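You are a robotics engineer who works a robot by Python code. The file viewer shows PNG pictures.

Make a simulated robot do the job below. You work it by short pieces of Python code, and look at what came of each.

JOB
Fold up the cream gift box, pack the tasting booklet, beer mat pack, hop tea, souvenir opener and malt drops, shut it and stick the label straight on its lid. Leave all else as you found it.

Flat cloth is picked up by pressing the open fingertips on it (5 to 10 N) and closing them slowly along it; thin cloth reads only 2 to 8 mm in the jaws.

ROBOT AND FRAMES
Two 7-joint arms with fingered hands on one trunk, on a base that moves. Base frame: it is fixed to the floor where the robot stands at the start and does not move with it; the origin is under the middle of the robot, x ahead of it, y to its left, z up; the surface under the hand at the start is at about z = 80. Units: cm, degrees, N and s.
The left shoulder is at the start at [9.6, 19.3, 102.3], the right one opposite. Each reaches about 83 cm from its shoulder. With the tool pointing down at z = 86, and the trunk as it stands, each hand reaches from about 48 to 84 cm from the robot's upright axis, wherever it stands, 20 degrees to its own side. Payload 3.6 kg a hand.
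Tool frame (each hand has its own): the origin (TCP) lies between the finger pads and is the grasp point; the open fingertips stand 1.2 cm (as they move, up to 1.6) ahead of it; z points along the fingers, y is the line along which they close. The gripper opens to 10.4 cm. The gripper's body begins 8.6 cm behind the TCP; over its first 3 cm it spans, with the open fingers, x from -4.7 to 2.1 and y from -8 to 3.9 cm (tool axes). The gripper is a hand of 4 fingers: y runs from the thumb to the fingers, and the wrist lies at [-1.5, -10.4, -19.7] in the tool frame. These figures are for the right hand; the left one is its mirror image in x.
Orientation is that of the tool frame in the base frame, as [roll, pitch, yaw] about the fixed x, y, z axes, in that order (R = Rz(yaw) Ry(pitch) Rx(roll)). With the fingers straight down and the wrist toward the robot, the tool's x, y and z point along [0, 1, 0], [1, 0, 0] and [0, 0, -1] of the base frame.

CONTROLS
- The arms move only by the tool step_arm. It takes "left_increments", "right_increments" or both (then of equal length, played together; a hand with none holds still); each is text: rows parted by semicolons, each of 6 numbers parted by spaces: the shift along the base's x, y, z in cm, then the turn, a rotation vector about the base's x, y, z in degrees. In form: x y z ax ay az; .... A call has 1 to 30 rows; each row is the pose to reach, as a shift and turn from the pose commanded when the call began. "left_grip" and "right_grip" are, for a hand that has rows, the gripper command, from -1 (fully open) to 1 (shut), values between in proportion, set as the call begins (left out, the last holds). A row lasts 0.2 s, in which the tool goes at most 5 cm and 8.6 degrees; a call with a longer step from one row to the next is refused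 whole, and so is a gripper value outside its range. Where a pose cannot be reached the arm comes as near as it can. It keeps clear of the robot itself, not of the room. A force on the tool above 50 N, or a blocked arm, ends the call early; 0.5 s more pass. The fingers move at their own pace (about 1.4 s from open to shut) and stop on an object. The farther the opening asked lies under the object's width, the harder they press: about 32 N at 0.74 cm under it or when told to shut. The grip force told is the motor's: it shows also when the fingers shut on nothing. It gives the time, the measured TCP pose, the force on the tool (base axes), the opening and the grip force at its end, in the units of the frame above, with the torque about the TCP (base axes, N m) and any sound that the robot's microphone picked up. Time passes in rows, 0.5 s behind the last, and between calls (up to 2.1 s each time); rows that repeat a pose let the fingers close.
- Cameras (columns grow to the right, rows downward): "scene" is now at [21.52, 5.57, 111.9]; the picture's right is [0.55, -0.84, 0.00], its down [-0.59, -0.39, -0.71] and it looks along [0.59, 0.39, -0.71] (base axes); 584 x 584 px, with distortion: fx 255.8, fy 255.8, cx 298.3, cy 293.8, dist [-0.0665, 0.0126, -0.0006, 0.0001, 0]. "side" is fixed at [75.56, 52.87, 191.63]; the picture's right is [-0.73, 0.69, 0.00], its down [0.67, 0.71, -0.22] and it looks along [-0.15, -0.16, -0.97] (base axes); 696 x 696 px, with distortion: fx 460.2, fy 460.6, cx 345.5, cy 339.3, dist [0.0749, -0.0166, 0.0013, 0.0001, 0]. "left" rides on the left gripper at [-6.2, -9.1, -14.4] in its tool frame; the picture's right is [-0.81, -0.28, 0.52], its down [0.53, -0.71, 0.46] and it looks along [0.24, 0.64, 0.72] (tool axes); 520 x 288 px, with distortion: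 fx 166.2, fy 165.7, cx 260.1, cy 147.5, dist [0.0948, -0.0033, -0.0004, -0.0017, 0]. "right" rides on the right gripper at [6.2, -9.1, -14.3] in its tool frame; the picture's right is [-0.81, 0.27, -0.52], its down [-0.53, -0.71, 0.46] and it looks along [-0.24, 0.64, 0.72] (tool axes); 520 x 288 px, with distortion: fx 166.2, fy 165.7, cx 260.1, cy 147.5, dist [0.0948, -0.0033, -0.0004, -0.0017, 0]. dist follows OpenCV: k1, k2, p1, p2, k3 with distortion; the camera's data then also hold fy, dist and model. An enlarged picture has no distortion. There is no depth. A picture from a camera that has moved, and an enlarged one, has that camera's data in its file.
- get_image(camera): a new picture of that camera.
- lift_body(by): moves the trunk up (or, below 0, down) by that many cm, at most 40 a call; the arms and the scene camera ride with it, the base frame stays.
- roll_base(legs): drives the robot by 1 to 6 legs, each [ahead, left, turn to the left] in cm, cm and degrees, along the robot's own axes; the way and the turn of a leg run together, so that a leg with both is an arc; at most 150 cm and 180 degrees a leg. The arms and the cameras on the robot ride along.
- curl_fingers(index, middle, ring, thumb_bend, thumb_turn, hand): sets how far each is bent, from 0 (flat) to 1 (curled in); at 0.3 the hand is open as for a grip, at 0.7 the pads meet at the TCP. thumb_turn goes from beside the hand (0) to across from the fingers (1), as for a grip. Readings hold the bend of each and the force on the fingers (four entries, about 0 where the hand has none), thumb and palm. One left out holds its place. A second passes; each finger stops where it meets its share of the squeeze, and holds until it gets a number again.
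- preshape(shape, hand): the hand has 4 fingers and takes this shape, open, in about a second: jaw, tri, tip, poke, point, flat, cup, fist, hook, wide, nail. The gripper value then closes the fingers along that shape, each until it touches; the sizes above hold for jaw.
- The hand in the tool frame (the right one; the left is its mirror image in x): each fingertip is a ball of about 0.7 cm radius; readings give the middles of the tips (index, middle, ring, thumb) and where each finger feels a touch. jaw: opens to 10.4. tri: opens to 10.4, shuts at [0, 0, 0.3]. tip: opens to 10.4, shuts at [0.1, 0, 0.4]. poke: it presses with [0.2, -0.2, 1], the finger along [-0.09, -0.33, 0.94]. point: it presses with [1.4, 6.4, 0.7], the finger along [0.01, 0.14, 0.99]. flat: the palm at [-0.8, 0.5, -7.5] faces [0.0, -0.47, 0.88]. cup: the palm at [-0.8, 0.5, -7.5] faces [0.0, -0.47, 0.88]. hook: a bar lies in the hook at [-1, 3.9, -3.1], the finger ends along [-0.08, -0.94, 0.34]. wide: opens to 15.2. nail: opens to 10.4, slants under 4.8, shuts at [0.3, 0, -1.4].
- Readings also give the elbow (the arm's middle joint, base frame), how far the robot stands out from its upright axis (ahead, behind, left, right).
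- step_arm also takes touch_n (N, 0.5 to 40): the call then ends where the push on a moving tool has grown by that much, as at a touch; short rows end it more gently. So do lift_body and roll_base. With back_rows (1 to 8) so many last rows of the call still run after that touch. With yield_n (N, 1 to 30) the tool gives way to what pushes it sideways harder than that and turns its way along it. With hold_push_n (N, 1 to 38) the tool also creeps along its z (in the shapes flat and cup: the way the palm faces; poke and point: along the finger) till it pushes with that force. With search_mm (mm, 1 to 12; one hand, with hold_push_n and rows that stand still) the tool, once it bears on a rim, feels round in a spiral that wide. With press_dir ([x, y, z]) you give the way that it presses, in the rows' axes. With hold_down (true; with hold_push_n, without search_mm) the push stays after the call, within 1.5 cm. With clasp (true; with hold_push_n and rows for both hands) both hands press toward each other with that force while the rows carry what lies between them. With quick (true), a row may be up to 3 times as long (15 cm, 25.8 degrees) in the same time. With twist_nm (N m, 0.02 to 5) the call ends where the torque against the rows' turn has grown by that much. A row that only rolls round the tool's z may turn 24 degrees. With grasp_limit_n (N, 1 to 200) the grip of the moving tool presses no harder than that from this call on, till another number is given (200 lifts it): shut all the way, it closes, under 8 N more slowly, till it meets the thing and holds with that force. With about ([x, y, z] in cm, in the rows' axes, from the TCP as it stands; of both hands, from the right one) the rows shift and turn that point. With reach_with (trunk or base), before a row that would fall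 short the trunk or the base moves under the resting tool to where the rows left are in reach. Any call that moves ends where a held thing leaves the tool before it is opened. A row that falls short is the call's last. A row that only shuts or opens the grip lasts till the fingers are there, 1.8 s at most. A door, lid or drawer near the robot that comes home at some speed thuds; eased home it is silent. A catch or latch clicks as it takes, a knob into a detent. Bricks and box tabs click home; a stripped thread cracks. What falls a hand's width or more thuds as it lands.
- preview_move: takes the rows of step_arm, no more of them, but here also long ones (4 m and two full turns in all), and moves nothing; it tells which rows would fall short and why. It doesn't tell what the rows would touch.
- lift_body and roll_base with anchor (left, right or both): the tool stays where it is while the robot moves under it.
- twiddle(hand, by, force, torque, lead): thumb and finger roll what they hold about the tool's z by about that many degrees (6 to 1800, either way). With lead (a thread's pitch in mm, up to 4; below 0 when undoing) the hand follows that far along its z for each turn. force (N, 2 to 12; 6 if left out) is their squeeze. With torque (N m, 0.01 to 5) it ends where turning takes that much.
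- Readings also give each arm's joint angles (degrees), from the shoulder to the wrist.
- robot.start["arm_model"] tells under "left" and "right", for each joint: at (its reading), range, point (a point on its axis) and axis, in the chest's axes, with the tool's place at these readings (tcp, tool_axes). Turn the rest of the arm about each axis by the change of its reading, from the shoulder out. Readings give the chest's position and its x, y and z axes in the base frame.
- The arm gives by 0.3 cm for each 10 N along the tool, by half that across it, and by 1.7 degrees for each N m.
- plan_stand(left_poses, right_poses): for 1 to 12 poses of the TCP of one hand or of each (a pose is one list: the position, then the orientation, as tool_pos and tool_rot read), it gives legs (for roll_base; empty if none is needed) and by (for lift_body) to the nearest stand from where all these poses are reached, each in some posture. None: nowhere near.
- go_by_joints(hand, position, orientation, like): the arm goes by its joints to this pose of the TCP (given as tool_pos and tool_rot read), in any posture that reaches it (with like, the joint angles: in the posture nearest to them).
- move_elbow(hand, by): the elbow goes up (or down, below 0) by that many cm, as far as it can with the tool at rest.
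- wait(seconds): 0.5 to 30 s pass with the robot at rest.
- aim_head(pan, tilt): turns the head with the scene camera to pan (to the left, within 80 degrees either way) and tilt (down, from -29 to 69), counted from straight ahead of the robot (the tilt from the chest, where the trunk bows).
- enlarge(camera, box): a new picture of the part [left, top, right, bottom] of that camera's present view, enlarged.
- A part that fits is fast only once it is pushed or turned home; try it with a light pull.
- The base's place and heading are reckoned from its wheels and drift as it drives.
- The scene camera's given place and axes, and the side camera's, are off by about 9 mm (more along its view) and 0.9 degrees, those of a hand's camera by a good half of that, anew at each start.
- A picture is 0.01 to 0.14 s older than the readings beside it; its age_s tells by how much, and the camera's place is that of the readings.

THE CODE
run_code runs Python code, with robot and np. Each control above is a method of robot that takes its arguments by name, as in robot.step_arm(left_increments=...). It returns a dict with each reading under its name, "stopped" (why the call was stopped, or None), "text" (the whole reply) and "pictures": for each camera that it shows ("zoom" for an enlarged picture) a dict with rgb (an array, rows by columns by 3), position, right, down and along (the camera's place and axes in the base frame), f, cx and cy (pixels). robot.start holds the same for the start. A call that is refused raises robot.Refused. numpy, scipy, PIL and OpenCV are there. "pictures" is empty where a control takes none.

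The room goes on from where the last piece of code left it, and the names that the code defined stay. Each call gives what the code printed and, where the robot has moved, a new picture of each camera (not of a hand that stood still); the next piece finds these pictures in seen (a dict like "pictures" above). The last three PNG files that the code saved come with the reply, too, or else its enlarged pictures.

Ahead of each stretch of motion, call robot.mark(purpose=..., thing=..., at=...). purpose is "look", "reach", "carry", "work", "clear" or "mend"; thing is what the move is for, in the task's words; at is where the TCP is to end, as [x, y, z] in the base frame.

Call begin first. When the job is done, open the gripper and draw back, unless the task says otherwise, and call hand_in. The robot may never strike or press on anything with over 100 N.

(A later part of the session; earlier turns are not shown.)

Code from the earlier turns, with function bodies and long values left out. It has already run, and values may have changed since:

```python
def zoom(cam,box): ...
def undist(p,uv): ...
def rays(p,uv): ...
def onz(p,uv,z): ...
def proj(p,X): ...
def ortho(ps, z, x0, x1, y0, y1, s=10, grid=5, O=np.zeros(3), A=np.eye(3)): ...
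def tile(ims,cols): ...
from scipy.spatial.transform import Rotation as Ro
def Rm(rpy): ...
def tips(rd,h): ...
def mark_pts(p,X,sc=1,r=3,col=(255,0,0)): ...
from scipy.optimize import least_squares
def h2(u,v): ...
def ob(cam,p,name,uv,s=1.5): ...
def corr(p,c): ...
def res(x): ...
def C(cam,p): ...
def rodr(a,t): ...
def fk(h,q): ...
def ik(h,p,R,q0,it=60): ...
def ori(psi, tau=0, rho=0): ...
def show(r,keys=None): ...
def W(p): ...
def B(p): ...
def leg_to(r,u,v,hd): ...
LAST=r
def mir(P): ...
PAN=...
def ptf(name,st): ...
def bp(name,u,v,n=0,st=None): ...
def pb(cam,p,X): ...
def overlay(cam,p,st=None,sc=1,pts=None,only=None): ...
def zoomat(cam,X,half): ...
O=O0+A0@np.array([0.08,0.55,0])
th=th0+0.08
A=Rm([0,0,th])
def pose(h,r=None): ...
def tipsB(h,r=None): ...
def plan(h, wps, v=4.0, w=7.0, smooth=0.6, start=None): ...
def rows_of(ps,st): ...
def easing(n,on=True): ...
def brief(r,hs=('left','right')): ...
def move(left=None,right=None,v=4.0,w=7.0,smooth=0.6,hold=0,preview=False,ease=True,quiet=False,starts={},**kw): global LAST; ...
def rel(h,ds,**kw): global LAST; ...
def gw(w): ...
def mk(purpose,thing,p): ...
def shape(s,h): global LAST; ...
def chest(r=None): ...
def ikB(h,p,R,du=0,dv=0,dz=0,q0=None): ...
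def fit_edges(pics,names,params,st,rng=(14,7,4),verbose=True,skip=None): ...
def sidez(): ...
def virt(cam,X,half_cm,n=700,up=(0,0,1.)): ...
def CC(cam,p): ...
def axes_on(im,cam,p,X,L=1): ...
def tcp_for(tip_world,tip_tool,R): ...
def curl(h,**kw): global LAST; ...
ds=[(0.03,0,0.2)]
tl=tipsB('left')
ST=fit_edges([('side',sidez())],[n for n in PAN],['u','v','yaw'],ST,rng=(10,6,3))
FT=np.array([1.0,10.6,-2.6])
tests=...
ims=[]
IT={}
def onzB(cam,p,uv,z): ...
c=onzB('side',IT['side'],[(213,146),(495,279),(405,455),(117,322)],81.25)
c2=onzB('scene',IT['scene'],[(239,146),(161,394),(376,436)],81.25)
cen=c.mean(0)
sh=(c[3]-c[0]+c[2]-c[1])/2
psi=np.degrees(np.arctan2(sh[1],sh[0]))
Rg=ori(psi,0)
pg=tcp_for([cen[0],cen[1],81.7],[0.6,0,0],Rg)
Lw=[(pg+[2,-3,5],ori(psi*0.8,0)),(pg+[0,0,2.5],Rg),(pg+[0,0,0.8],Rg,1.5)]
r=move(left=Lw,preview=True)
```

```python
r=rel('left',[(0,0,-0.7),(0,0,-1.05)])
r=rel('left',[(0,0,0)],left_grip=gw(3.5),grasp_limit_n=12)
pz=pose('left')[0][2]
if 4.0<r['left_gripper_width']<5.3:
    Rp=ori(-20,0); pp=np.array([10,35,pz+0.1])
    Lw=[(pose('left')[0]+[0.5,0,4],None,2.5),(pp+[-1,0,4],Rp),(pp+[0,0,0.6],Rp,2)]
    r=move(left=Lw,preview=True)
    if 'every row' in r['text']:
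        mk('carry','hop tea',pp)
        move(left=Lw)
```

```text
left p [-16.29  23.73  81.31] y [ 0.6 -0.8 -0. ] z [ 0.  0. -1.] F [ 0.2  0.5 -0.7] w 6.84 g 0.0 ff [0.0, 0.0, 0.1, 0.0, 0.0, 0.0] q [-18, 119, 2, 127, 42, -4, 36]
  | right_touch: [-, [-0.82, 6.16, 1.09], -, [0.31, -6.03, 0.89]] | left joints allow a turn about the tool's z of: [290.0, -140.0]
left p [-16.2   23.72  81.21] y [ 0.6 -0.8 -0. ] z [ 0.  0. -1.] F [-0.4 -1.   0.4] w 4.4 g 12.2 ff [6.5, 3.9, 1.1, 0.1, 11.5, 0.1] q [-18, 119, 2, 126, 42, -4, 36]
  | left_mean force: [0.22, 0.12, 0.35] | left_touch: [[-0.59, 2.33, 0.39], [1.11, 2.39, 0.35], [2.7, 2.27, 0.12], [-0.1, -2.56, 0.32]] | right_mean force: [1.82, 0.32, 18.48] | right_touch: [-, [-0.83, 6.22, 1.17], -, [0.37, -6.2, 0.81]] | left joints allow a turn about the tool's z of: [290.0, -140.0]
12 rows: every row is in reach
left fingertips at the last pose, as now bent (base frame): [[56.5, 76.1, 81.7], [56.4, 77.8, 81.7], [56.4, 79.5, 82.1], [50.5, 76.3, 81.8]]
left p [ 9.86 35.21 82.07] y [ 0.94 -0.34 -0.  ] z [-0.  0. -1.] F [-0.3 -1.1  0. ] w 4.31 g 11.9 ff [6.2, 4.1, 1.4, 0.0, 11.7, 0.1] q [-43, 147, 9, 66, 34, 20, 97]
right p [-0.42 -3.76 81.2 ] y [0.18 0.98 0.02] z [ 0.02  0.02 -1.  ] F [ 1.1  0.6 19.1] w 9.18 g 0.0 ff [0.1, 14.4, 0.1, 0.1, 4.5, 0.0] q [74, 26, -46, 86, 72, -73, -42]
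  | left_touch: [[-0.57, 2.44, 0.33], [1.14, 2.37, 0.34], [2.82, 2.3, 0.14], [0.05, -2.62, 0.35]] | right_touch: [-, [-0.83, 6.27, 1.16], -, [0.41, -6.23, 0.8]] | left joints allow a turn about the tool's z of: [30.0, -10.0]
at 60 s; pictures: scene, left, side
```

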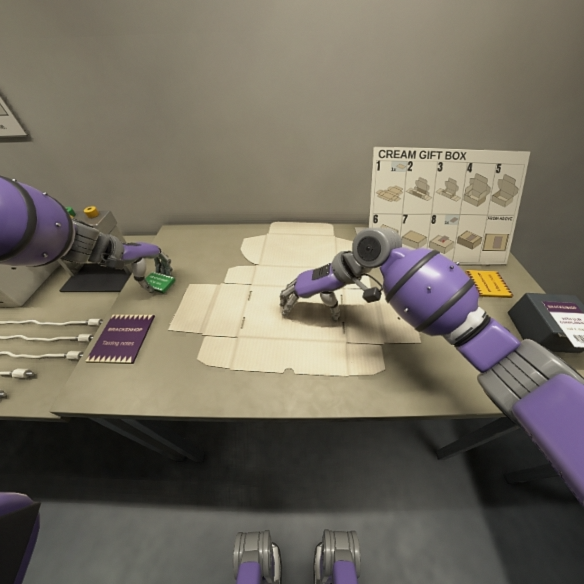

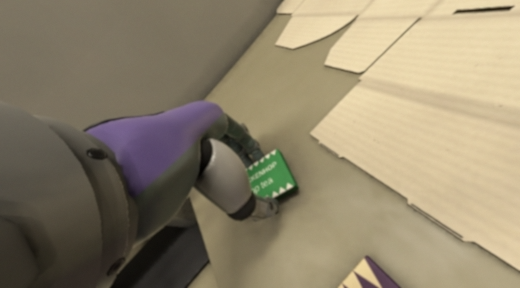

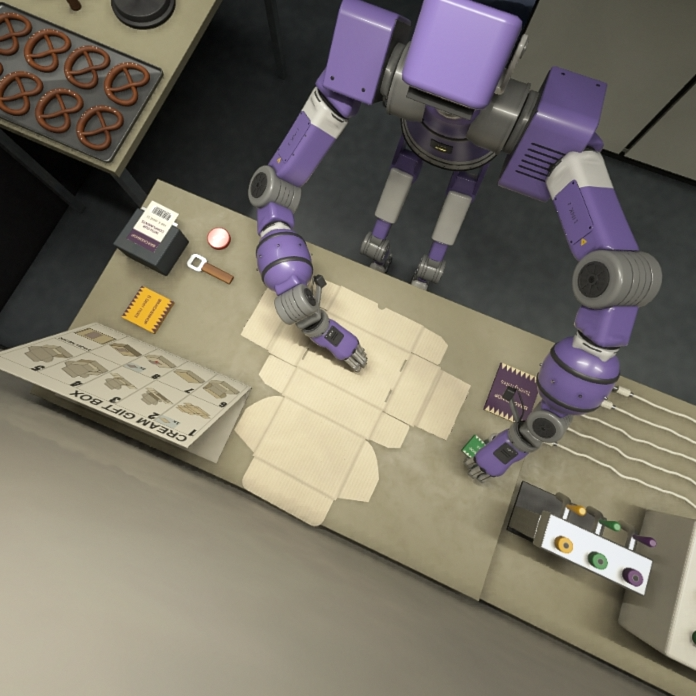

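```python
r=rel('left',[(0,0,-0.4),(0,0,-0.8),(0,0,-1.1)],touch_n=2)
mk('clear','hop tea',pose('left')[0]+[0,0,5])
r=rel('left',[(0,0,0)],left_grip=gw(7.5))
r=rel('left',[(0,0,1.5),(-0.3,0,4),(-1.5,0,6.5)])
pR,RR=pose('right')
def carried(p,R,st0,st1,f=1):
    u,v,y=[st0[k]+f*(st1[k]-st0[k]) for k in('u','v','yaw')];Q=Rm([0,0,y-st0['yaw']])
    return Q@(p-[st0['u'],st0['v'],0])+[u,v,0],Q@R
tg=dict(u=-7.6,v=0,yaw=-0.45)
RP=ori(-80,22); pP=tcp_for((-20,25,87),FT,RP); print(pP)
Rw=[carried(pR,RR,ST,tg)]
r=move(left=[(pP,RP)],right=Rw,preview=True)
```

```text
STOPPED: stopped in row 3 (left hand): the force on the tool changed by as much as was asked; the commanded pose now lies on the row's line, as far along as the tool got
left p [10.01 34.99 81.39] y [ 0.94 -0.34  0.  ] z [ 0.  0. -1.] F [-0.5 -0.2  1. ] w 4.36 g 11.9 ff [6.4, 4.0, 1.2, 0.0, 12.1, 0.0] q [-43, 146, 11, 66, 30, 18, 99]
  | left_touch: [[-0.54, 2.39, 0.42], [1.12, 2.32, 0.38], [2.66, 2.34, 0.12], [0.05, -2.61, 0.31]] | right_touch: [-, [-0.86, 6.23, 1.15], -, [0.18, -6.14, 0.89]] | left joints allow a turn about the tool's z of: [30.0, -10.0] | stopped in row 3 (left hand): the force on the tool changed by as much as was asked; the commanded pose now lies on the row's line, as far along as the tool got
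left p [10.06 34.97 81.35] y [ 0.94 -0.34 -0.  ] z [-0.  0. -1.] F [ 0.1  1.  -0.1] w 7.37 g 0.2 ff [0.0, 0.1, 0.1, 0.0, 0.0, 0.0] q [-43, 146, 10, 66, 30, 19, 99]
  | left_mean force: [-0.14, 0.06, 0.61] | right_mean force: [2.94, 0.55, 17.37] | right_touch: [-, [-0.79, 6.17, 1.09], -, [0.38, -6.17, 0.82]] | left joints allow a turn about the tool's z of: [30.0, -10.0]
left p [ 8.58 35.05 87.56] y [ 0.94 -0.34  0.  ] z [ 0.  0. -1.] F [ 0.4  0.7 -0.5] w 7.34 g 0.0 ff [0.1, 0.0, 0.0, 0.1, 0.0, 0.0] q [-30, 144, 7, 76, 18, 18, 110]
  | right_touch: [-, [-0.84, 6.13, 1.12], -, [0.46, -6.19, 0.78]] | left joints allow a turn about the tool's z of: [50.0, -10.0]
[-22.52231854  33.54600877  80.61849209]
11 rows: every row is in reach
left fingertips at the last pose, as now bent (base frame): [[26.1, 58.4, 82.0], [27.5, 59.3, 82.0], [28.8, 60.3, 82.3], [22.0, 65.7, 78.8]]
right fingertips at the last pose, as now bent (base frame): [[49.2, 38.7, 79.8], [50.8, 39.2, 79.7], [52.4, 39.8, 80.1], [53.0, 27.8, 80.1]]
at 66 s; pictures: scene, left, side
```

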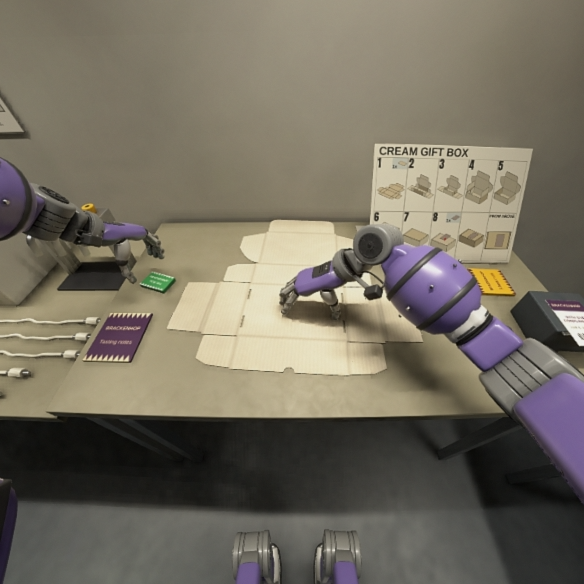

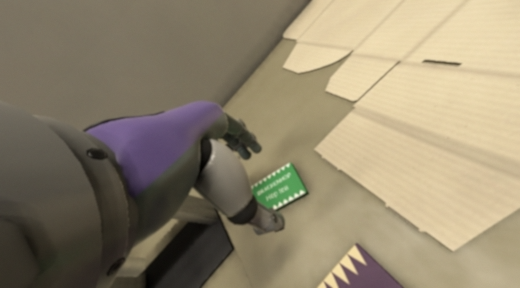

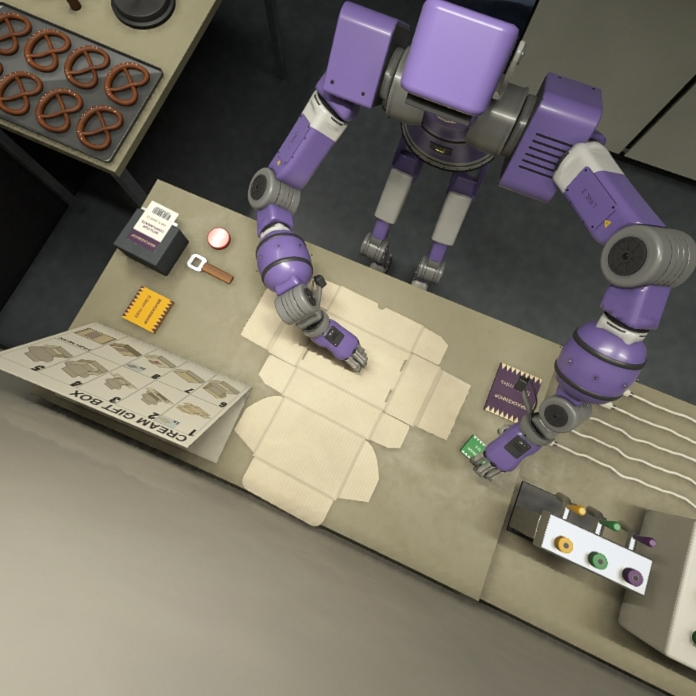

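```python
mk('work','cream gift box',Rw[0][0])
shape('flat','left')
FT=np.array(LAST['left_fingertips'][1]);print(FT)
RP=ori(-80,22); pP=tcp_for((-20,25,89),FT,RP); print(pP)
r=move(left=[(pP,RP)],right=Rw,w=6,v=3.5)
print(LAST['left_fingertips'],tipsB('left'))
ST=fit_edges([('side',sidez())],[n for n in PAN],['u','v','yaw'],dict(ST,**tg),rng=(20,10,6,3))
```

```text
left flat [[-1.2, 9.47, -2.28], [1.13, 10.12, -1.35], [3.24, 9.09, -1.78], [-4.73, 5.27, -4.62]] [0.01, 0.04, 0.06, 0.34, 0.08] 9.6
[ 1.13 10.12 -1.35]
[-22.65437392  33.54629189  83.95728307]
left p [-22.87  33.64  83.88] y [ 0.16 -0.91  0.37] z [ 0.06 -0.37 -0.93] F [-0.4 -0.1 -0.8] w 0.0 g 0.1 ff [0.1, 0.0, 0.0, 0.0, 0.0, 0.0] q [17, 104, -37, 102, -4, 57, 47]
right p [-8.54 -3.74 81.41] y [0.12 0.99 0.02] z [ 0.02  0.02 -1.  ] F [ 7.1  1.2 21.8] w 9.19 g 0.1 ff [0.1, 16.2, 0.1, 0.1, 5.8, 0.0] q [66, 33, -46, 107, 70, -74, -33]
  | right_touch: [-, [-0.73, 6.3, 1.19], -, [0.41, -6.17, 0.77]] | left joints allow a turn about the tool's z of: [200.0, -70.0] | right joints allow a turn about the tool's z of: [140.0, -160.0]
[[-1.2, 9.55, -2.44], [1.12, 10.56, -2.01], [3.17, 9.83, -2.37], [-4.06, 5.6, -4.75]] [[-22.63873781  25.59600747  89.69415379]
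 [-20.16195163  24.92359833  89.66593727]
 [-18.28648392  26.08293922  89.72551563]
 [-26.2487637   29.5481682   90.37704371]]
{'u': -7.38, 'v': 0.2, 'yaw': -2.96} n 95 inl 70
at 70 s; pictures: scene, right, left, side, 172_zoom.png
```

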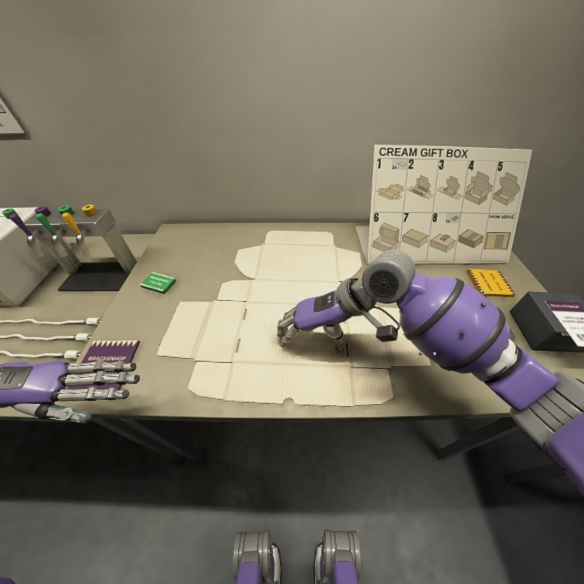

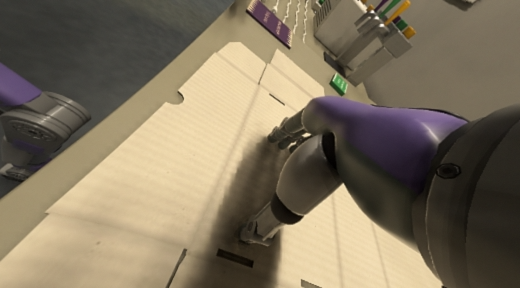

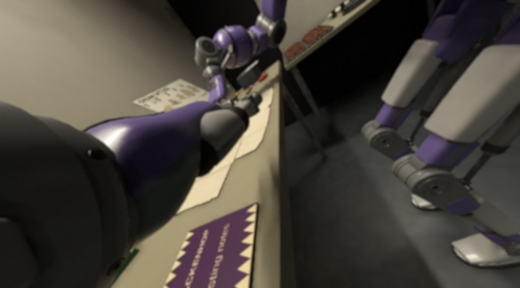

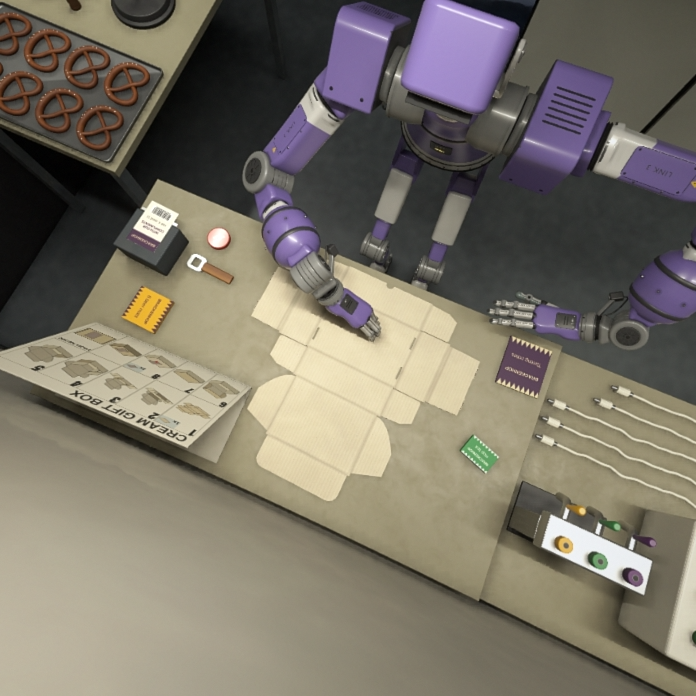

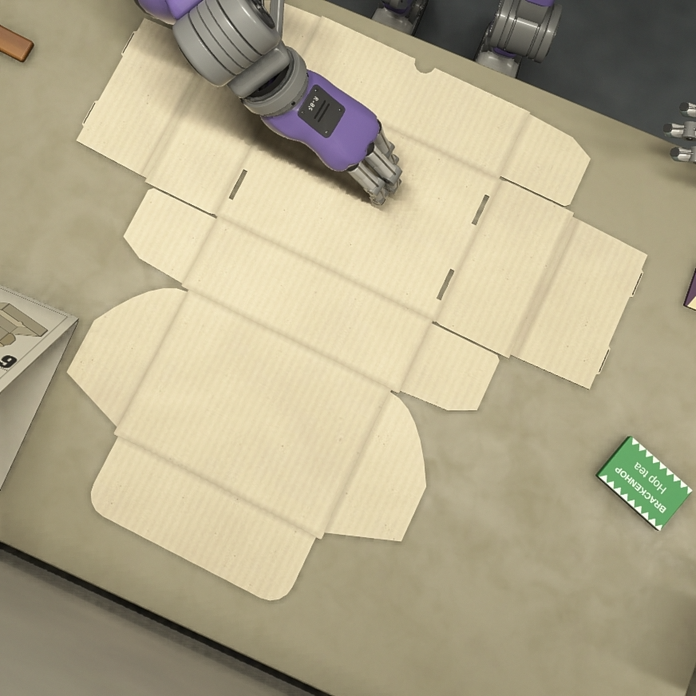

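```python
def sidez(): return zoom('side',[225,215,515,505])
zs_=sidez()
best=None
for u0,y0 in ((-6,-2),(-5,-3),(-7,-3),(-6,-4)):
    s=fit_edges([('side',zs_)],[n for n in PAN],['u','v','yaw'],dict(ST,u=u0,v=0,yaw=y0),rng=(25,14,8,4,3))
ST=s
overlay('side',zs_,sc=1.4).save('a.png')
```

```text
{'u': -5.04, 'v': 0.09, 'yaw': -2.99} n 308 inl 282
{'u': -5.04, 'v': 0.09, 'yaw': -2.99} n 309 inl 283
{'u': -5.04, 'v': 0.09, 'yaw': -2.99} n 309 inl 283
{'u': -5.04, 'v': 0.09, 'yaw': -2.98} n 308 inl 282
at 72 s; pictures: a.png
```

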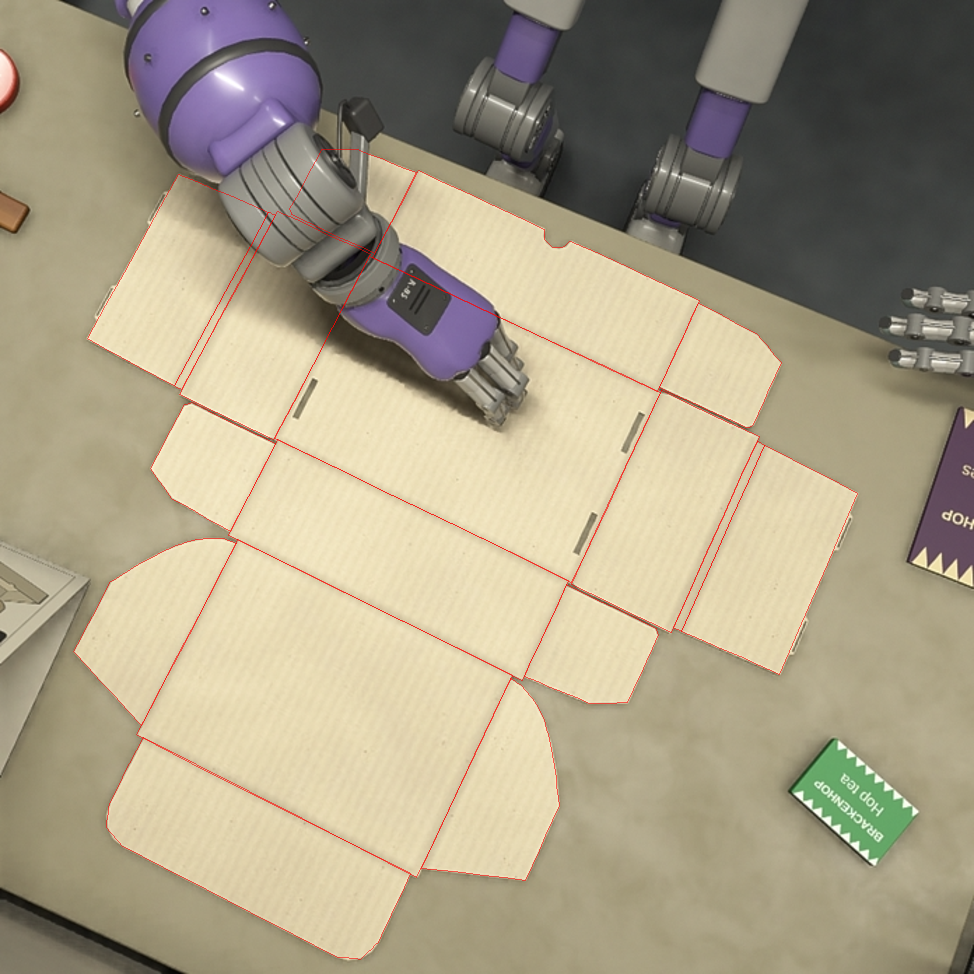

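```python
THR=np.array([0,-5.93,0.22])
Rs_=ori(0,1.5); ps=tcp_for(bp('base',-7.0,0.3)*[1,1,0]+[0,0,82.0],THR,Rs_); print(ps)
pR,RR=pose('right')
Rw=[(pR+[0,0,3.0],None,1.5),(ps+[0,0,1.8],Rs_),(ps+[0,0,1.0],Rs_)]
r=move(right=Rw,preview=True)
if 'every row' in r['text']:
    mk('reach','cream gift box',ps)
    move(right=Rw)
    r=rel('right',[(0,0,-0.7),(0,0,-1.2),(0,0,-1.3),(0,0,-1.3),(0,0,-1.3),(0,0,-1.3)],hold_push_n=7,hold_down=True,press_dir=[0,0,-1])
    print(tipsB('right'))
    curl('left',thumb_bend=0.9,thumb_turn=0.0)
```

```text
[-6.09603699  0.75682066 82.37515391]
16 rows: every row is in reach
right fingertips at the last pose, as now bent (base frame): [[57.1, 41.3, 81.7], [57.8, 39.8, 81.6], [58.6, 38.3, 82.0], [46.8, 36.1, 82.0]]
left p [-22.72  33.51  83.78] y [ 0.16 -0.91  0.37] z [ 0.06 -0.37 -0.93] F [ 0.1 -0.2 -0.3] w 0.0 g 0.1 ff [0.0, 0.0, 0.0, 0.0, 0.0, 0.1] q [17, 104, -37, 103, -3, 57, 47]
right p [-6.63  0.53 82.1 ] y [ 1.    0.01 -0.01] z [-0.01  0.02 -1.  ] F [ 0.  -0.7  0.8] w 10.19 g 0.1 ff [0.0, 0.1, 0.0, 0.1, 0.0, 0.1] q [59, 12, -50, 116, 4, -101, 52]
  | right joints allow a turn about the tool's z of: [50.0, -230.0]
right p [-6.44  0.58 81.55] y [1.   0.01 0.01] z [ 0.01  0.02 -1.  ] F [-3.3 -0.9  9.3] w 10.21 g 0.1 ff [0.1, 9.3, 0.0, 0.1, 0.0, 0.1] q [58, 13, -51, 115, 2, -99, 53]
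  | left_mean force: [-0.41, -0.18, -0.21] | right_mean force: [-2.45, -1.67, 10.38] | right_touch: [-, [-1.28, 6.14, 1.15], -, -] | right joints allow a turn about the tool's z of: [50.0, -230.0]
[[ -0.52661963   1.26150315  81.34302541]
 [ -0.59425474  -0.54538674  81.10038484]
 [ -0.40209585  -2.20171894  81.5636759 ]
 [-12.35950907   0.58372907  81.22879025]]
left [[-1.2, 9.55, -2.44], [1.12, 10.56, -2.01], [3.17, 9.83, -2.37], [-4.47, 4.98, -4.93]] [0.0, 0.0, 0.0, 0.86, 0.0]
at 81 s; pictures: scene, right, left, side
```

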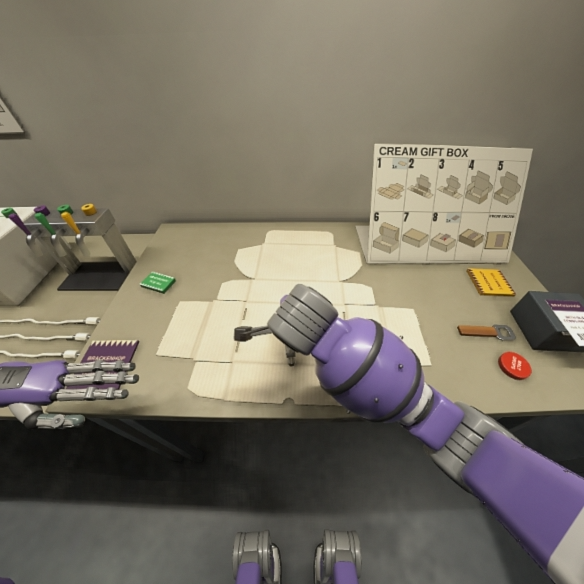

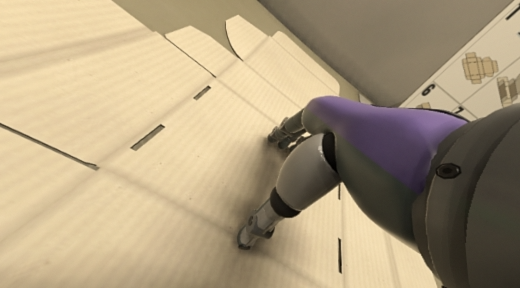

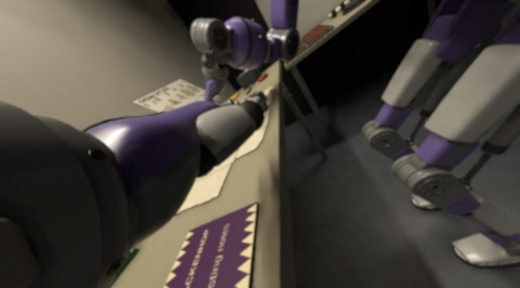

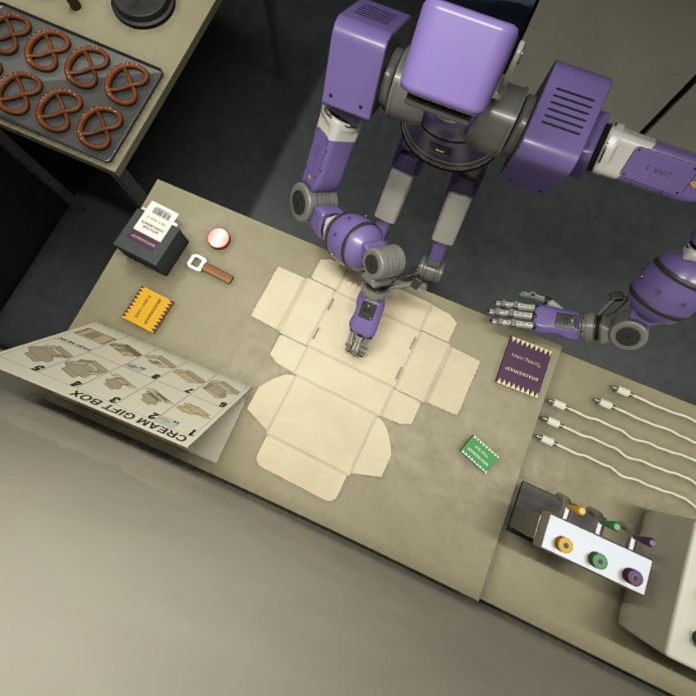

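```python
import re,ast
def cmdpose(h):
    rs=np.random.RandomState(0);T=[]
    for k in range(8):
        d=rs.uniform(-.05,.05,3)
        t=robot.preview_move(**{h+'_increments':'%.4f %.4f %.4f 0 0 0'%tuple(d)})['text']
        T.append(np.array(ast.literal_eval(re.search(h+r' fingertips at the last pose[^\[]*(\[\[.*\]\])',t).group(1)))-d)
    T=(np.mean(T,0)-O)@A;F=np.array(LAST[h+'_fingertips']);p,R=pose(h)
    so=least_squares(lambda x:np.r_[((F@(Ro.from_rotvec(x[3:]).as_matrix()@R).T+p+x[:3])-T).ravel()/0.03,x[3:]/0.02],np.zeros(6))
    print(h,'cmd-meas',np.round(so.x[:3],2),np.round(np.degrees(so.x[3:]),1),'res',np.round(np.abs(so.fun[:12]).max()*0.03,2))
    return p+so.x[:3],Ro.from_rotvec(so.x[3:]).as_matrix()@R
cmdpose('right');cmdpose('left')
mk('work','cream gift box',(-20,0.6,81.3))
curl('left',thumb_bend=1.0,thumb_turn=0.75)
r=rel('right',[(0,0,0,0,-1.8,0),(0,0,0,0,-3.6,0),(0,0,0,0,-3.6,0),(0,0,0,0,-3.6,0)],about=(A@[2.0,0,-1]).tolist(),hold_push_n=8,hold_down=True,press_dir=[0,0,-1])
print(r['left_fingertips'])
```

```text
right cmd-meas [ 0.02 -0.03 -0.32] [-0.7  0.9  0.4] res 0.05
left cmd-meas [0.02 0.01 0.29] [-0.1 -0.2  0.5] res 0.09
left [[-1.2, 9.55, -2.44], [1.12, 10.56, -2.01], [3.17, 9.83, -2.37], [-4.58, 4.32, -4.8]] [0.0, 0.0, 0.0, 0.95, 0.05]
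right p [-6.7   0.75 81.3 ] y [1.   0.02 0.05] z [ 0.04  0.02 -1.  ] F [1.9 1.  7.7] w 10.23 g 0.0 ff [0.1, 0.0, 0.0, 0.1, 8.0, 0.0] q [57, 14, -52, 116, 0, -97, 53]
  | left_mean force: [0.22, 0.29, -0.21] | right_mean force: [1.4, 1.05, 8.1] | right_touch: [-, -, -, [-0.07, -5.99, 0.64]] | right joints allow a turn about the tool's z of: [60.0, -240.0]
[[-1.2, 9.55, -2.44], [1.12, 10.56, -2.01], [3.17, 9.83, -2.37], [-4.27, 4.37, -4.94]]
at 83 s; pictures: scene, left, side
```

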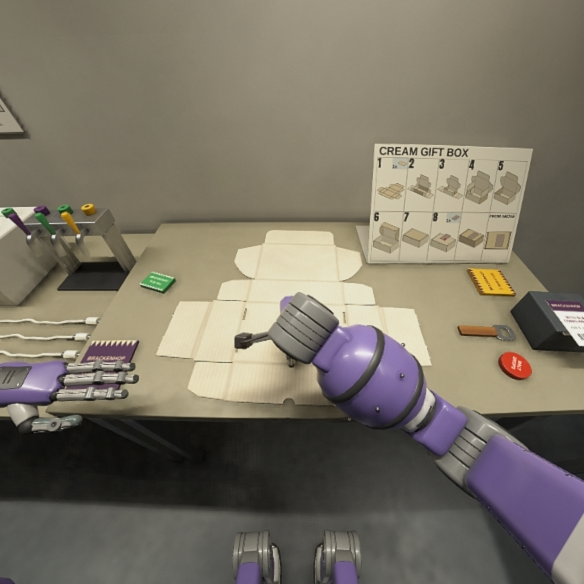

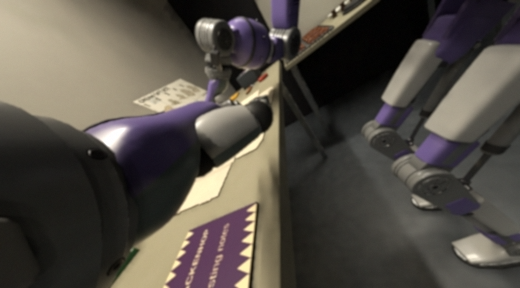

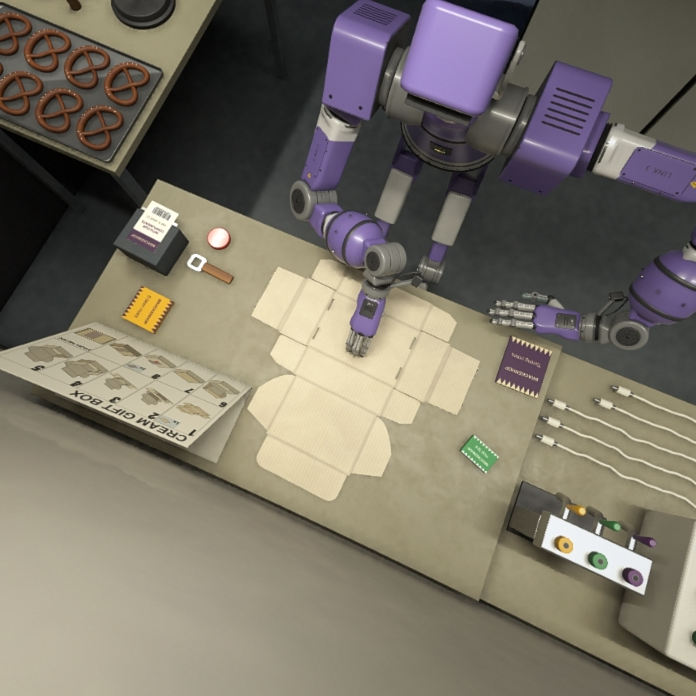

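```python
print(LAST['left_bend'],LAST['left_finger forces'],LAST['left_grasp_force'])
rb0=LAST['robot x, y, heading'];print(B([rb0[0],rb0[1],0]),rb0[2]-th)
LAST=robot.roll_base(legs=[[-11,0,0]]);brief(LAST)
print(LAST['robot x, y, heading'],LAST['left_bend'],LAST['left_fingertips'])
def sidez(): return zoom('side',[235,190,525,480])
zs_=sidez()
ST=fit_edges([('side',zs_)],[n for n in PAN],['u','v','yaw'],dict(ST,u=-15.8,yaw=-2),rng=(25,14,8,4,3))
overlay('side',zs_,sc=1.4,pts=np.vstack([tipsB('left'),tipsB('right')])).save('a.png')
```

```text
[0.0, 0.0, 0.0, 0.99, 0.03] [0.1, 0.0, 0.1, 0.0, 0.1, 0.0] 0.2
[-53.70947194  -0.76127993   0.        ] 0.3277570400573282
left p [-33.96  33.52  83.74] y [ 0.16 -0.91  0.37] z [ 0.06 -0.37 -0.93] F [-0.4  0.5 -1.1] w 5.11 g 0.2 ff [0.1, 0.1, 0.0, 0.0, 0.0, 0.0] q [17, 104, -37, 103, -3, 57, 47]
right p [-17.87   0.5   81.05] y [1.   0.02 0.06] z [ 0.06  0.02 -1.  ] F [-2.  -1.2  4.1] w 9.53 g 0.1 ff [0.1, 3.6, 0.0, 0.1, 0.0, 0.0] q [57, 14, -53, 117, -2, -97, 54]
  | right_touch: [-, [-1.35, 6.12, 1.07], -, -]
[-1.07, 14.81, 23.6] [0.0, 0.0, 0.0, 0.99, 0.09] [[-1.2, 9.55, -2.44], [1.12, 10.56, -2.01], [3.17, 9.83, -2.37], [-4.09, 4.19, -4.9]]
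{'u': -14.8, 'v': 0.32, 'yaw': -0.78} n 77 inl 62
at 85 s; pictures: scene, right, left, side, a.png
```

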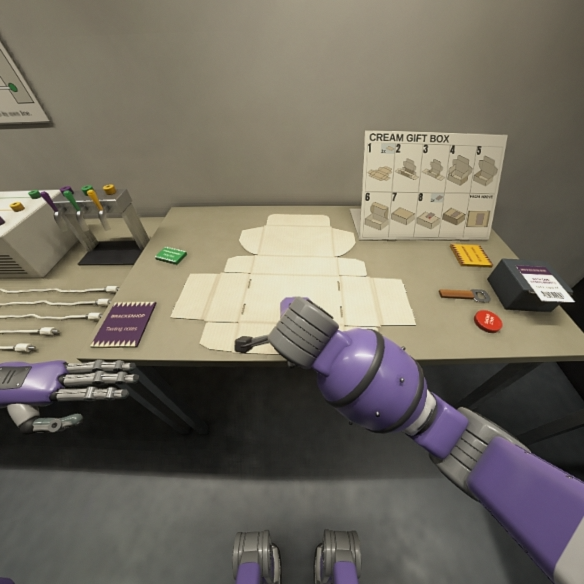

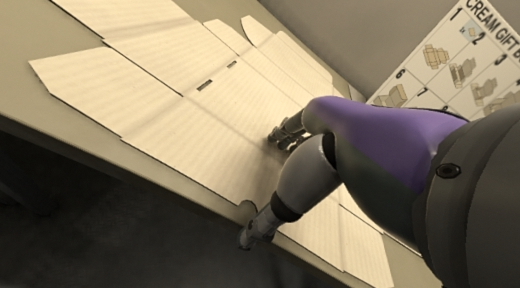

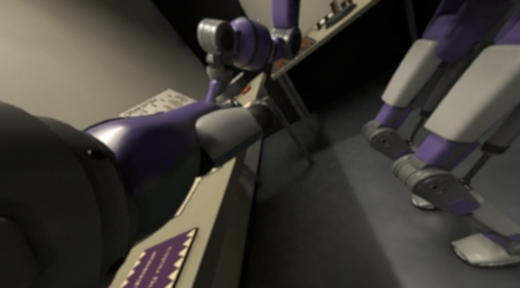

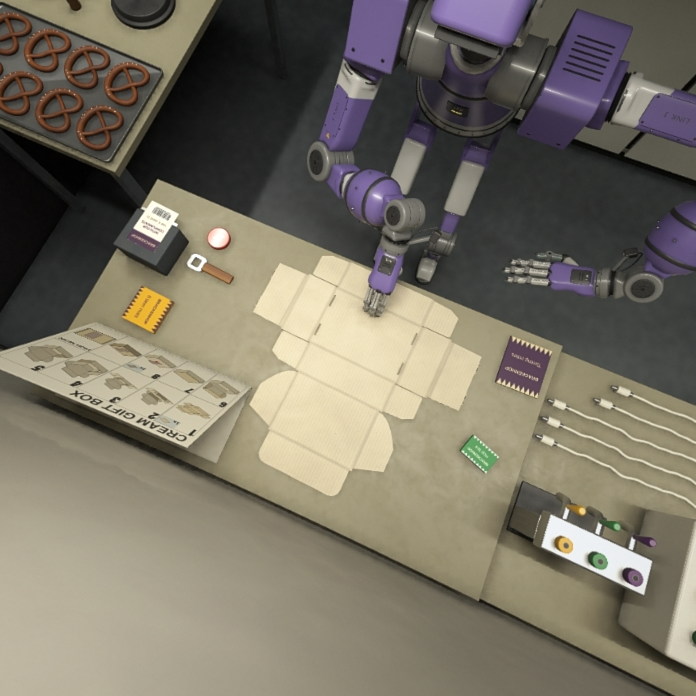

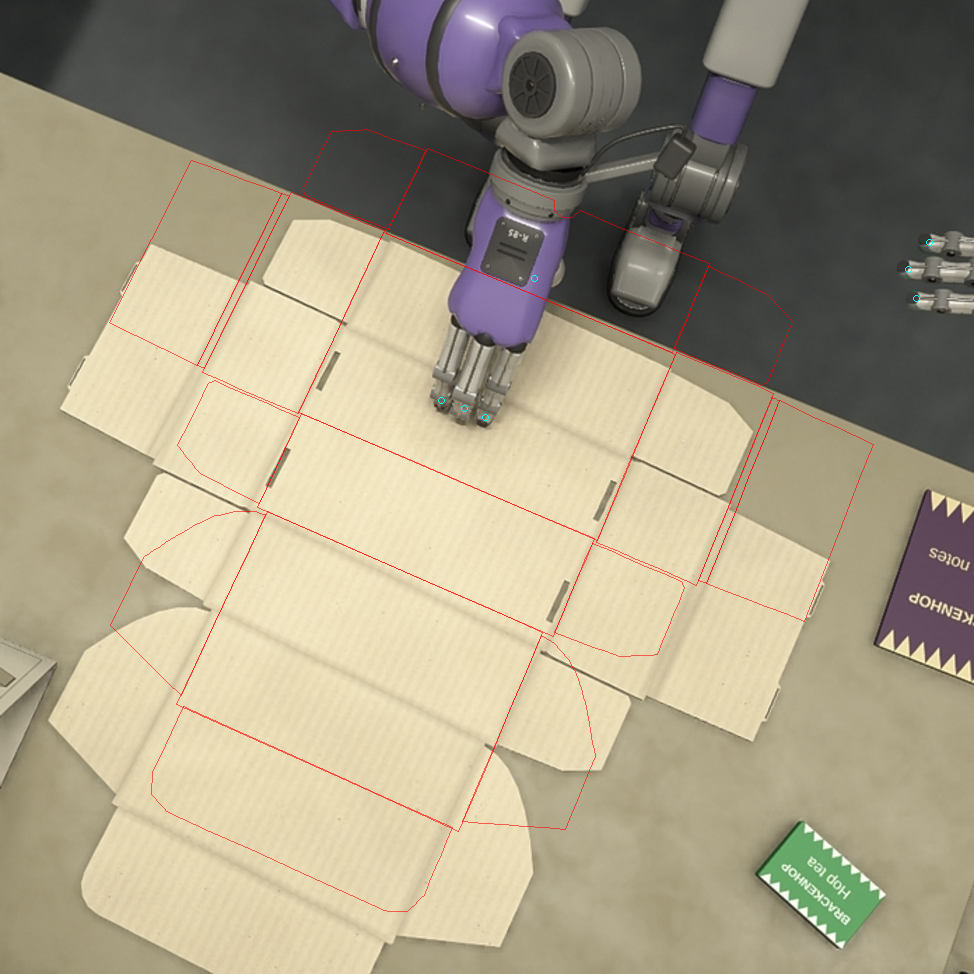

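```python
def sidez(): return zoom('side',[225,215,515,505])
zs_=sidez()
ST=fit_edges([('side',zs_)],[n for n in PAN],['u','v','yaw'],dict(ST,u=-6.3,v=0.3,yaw=-0.8),rng=(25,14,8,4,3))
zsc=zoom('scene',[165,150,425,410])
s2=fit_edges([('scene',zsc)],[n for n in PAN],['u','v','yaw'],ST,rng=(10,6,3))
zr=zoom('right',[0,0,400,222])
s3=fit_edges([('right',zr)],[n for n in PAN],['u','v','yaw'],ST,rng=(10,6,3))
tile([overlay('side',zs_,sc=1.2),overlay('scene',zsc,s2,sc=1.43),overlay('right',zr,s3,sc=1.6)],2).save('a.png')
```

```text
{'u': -6.2, 'v': 0.06, 'yaw': -2.83} n 315 inl 295
{'u': -6.2, 'v': 0.24, 'yaw': -2.65} n 314 inl 277
{'u': -6.44, 'v': 0.29, 'yaw': -2.53} n 181 inl 153
at 90 s; pictures: a.png
```

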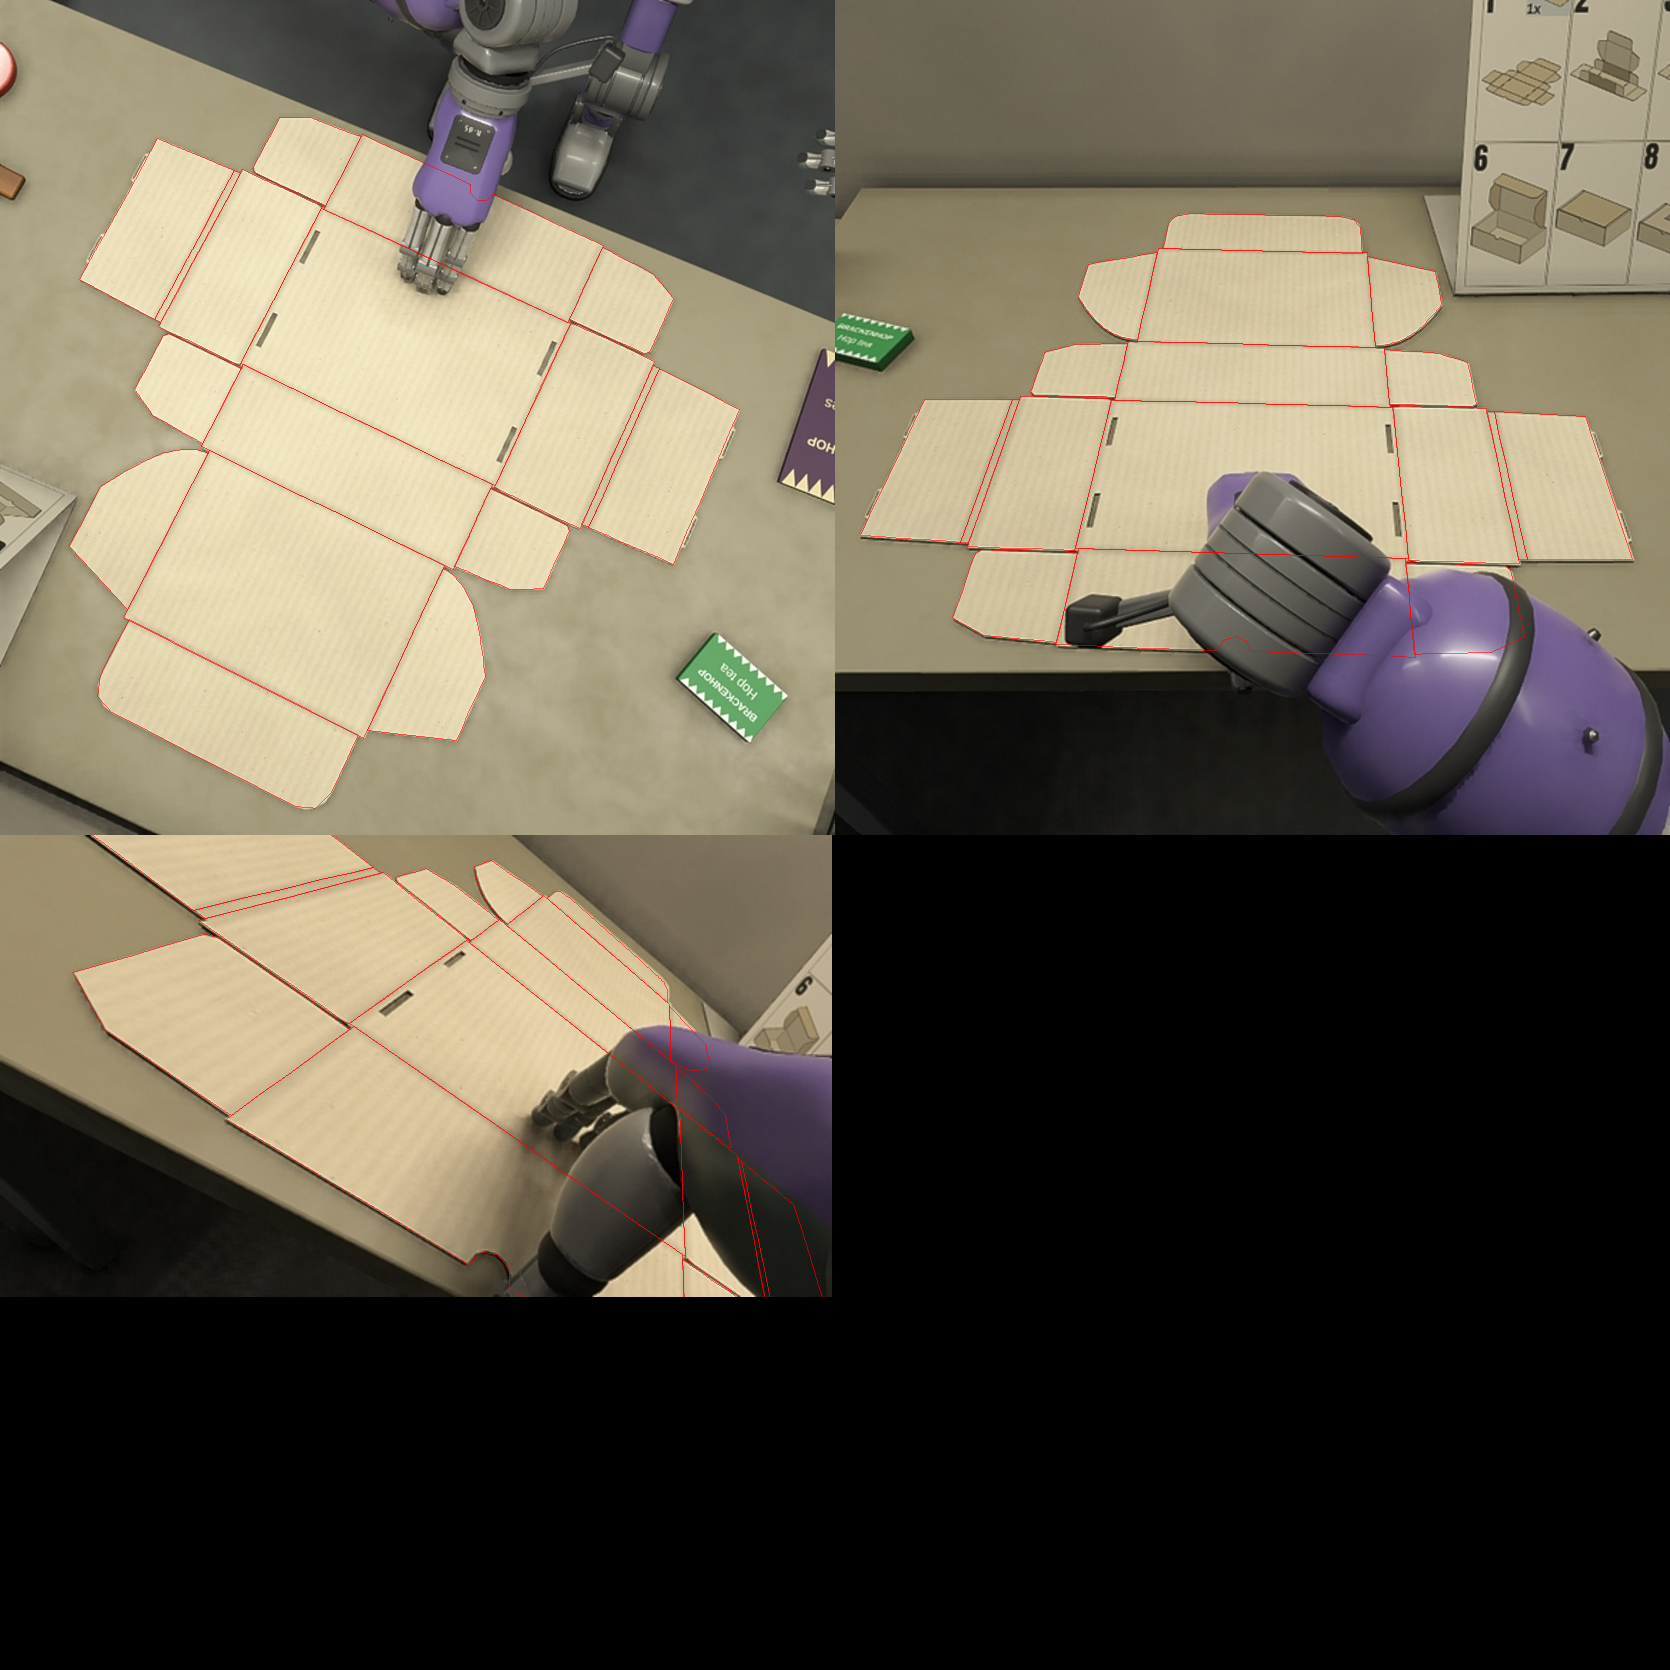

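```python
def rereg(du,dv,dyaw,about=(0,0)):
    # the robot's cameras see a table point `about` displaced by (du,dv,dyaw)
    global O,A,th
    c=np.r_[about,0.];Wc=O+A@(c+[du,dv,0]);th=th+dyaw;A=Rm([0,0,th]);O=Wc-A@c
rereg(-0.08,0.2,0.2,(-6.2,0))
Rh=ori(78,1.0);ph=bp('base',3.0,-1.5)*[1,1,0]+[0,0,82.6]
c0=cmdpose('right')
Rw=[(c0[0]+[0.3,0,3.2],None,1.6),(ph+[-1,0,1.2],Rh),(ph,Rh)]
r=move(right=Rw,preview=True,starts={'right':c0})
if 'every row' in r['text']:
    mk('mend','cream gift box',ph)
    move(right=Rw,starts={'right':c0},w=8)
    r=rel('right',[(0,0,-0.8),(0,0,-1.5),(0,0,-2.0),(0,0,-2.2),(0,0,-2.2)],hold_push_n=25,press_dir=[0,0,-1])
    mk('work','cream gift box',ph+[-9,0,-1.4])
    r=rel('right',[(-9*s,0,0,0,0,4*s) for s in easing(10)],hold_push_n=25,hold_down=True,press_dir=[0,0,-1])
    zs_=sidez()
    for u0 in (-8,-11,-14): s=fit_edges([('side',zs_)],[n for n in PAN],['u','v','yaw'],dict(ST,u=u0,yaw=-2),rng=(25,14,8,4,3))
```

```text
right cmd-meas [0.01 0.02 0.03] [-0.2 -0.1  0.2] res 0.12
15 rows: every row is in reach
right fingertips at the last pose, as now bent (base frame): [[54.0, 43.5, 82.4], [55.6, 43.9, 82.3], [57.3, 44.3, 82.7], [56.9, 32.0, 82.4]]
left p [-33.76  33.43  83.73] y [ 0.16 -0.91  0.37] z [ 0.06 -0.37 -0.93] F [-0.3  0.8  0.3] w 5.33 g 0.2 ff [0.0, 0.1, 0.0, 0.1, 0.0, 0.0] q [17, 104, -37, 103, -3, 57, 47]
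right p [-3.1  -1.52 82.62] y [0.21 0.98 0.02] z [ 0.    0.02 -1.  ] F [ 0.7  0.1 -0.5] w 9.63 g 0.1 ff [0.0, 0.0, 0.0, 0.1, 0.1, 0.1] q [87, 12, -45, 57, 73, -74, -52]
  | right joints allow a turn about the tool's z of: [160.0, -20.0]
right p [-3.03 -1.38 81.26] y [0.21 0.98 0.04] z [ 0.02  0.04 -1.  ] F [-4.3 -5.3 28.9] w 10.17 g 0.1 ff [0.1, 19.8, 0.1, 0.0, 9.8, 0.0] q [86, 11, -45, 55, 73, -71, -55]
  | right_touch: [-, [-0.84, 6.11, 1.25], -, [-0.04, -6.14, 0.53]] | right joints allow a turn about the tool's z of: [150.0, -20.0]
right p [-11.57  -1.34  81.16] y [0.15 0.99 0.04] z [ 0.02  0.03 -1.  ] F [ 8.7 -1.  25.3] w 9.67 g 0.0 ff [0.1, 13.2, 0.0, 0.0, 12.3, 0.0] q [75, 22, -45, 85, 70, -74, -42]
  | right_touch: [-, [-0.68, 6.41, 1.16], -, [0.12, -6.42, 0.61]] | right joints allow a turn about the tool's z of: [150.0, -80.0]
{'u': -6.36, 'v': -0.5, 'yaw': -4.61} n 82 inl 52
{'u': -13.53, 'v': 0.01, 'yaw': -4.62} n 314 inl 290
{'u': -13.53, 'v': 0.01, 'yaw': -4.62} n 314 inl 285
at 99 s; pictures: scene, right, side, 217_zoom.png
```

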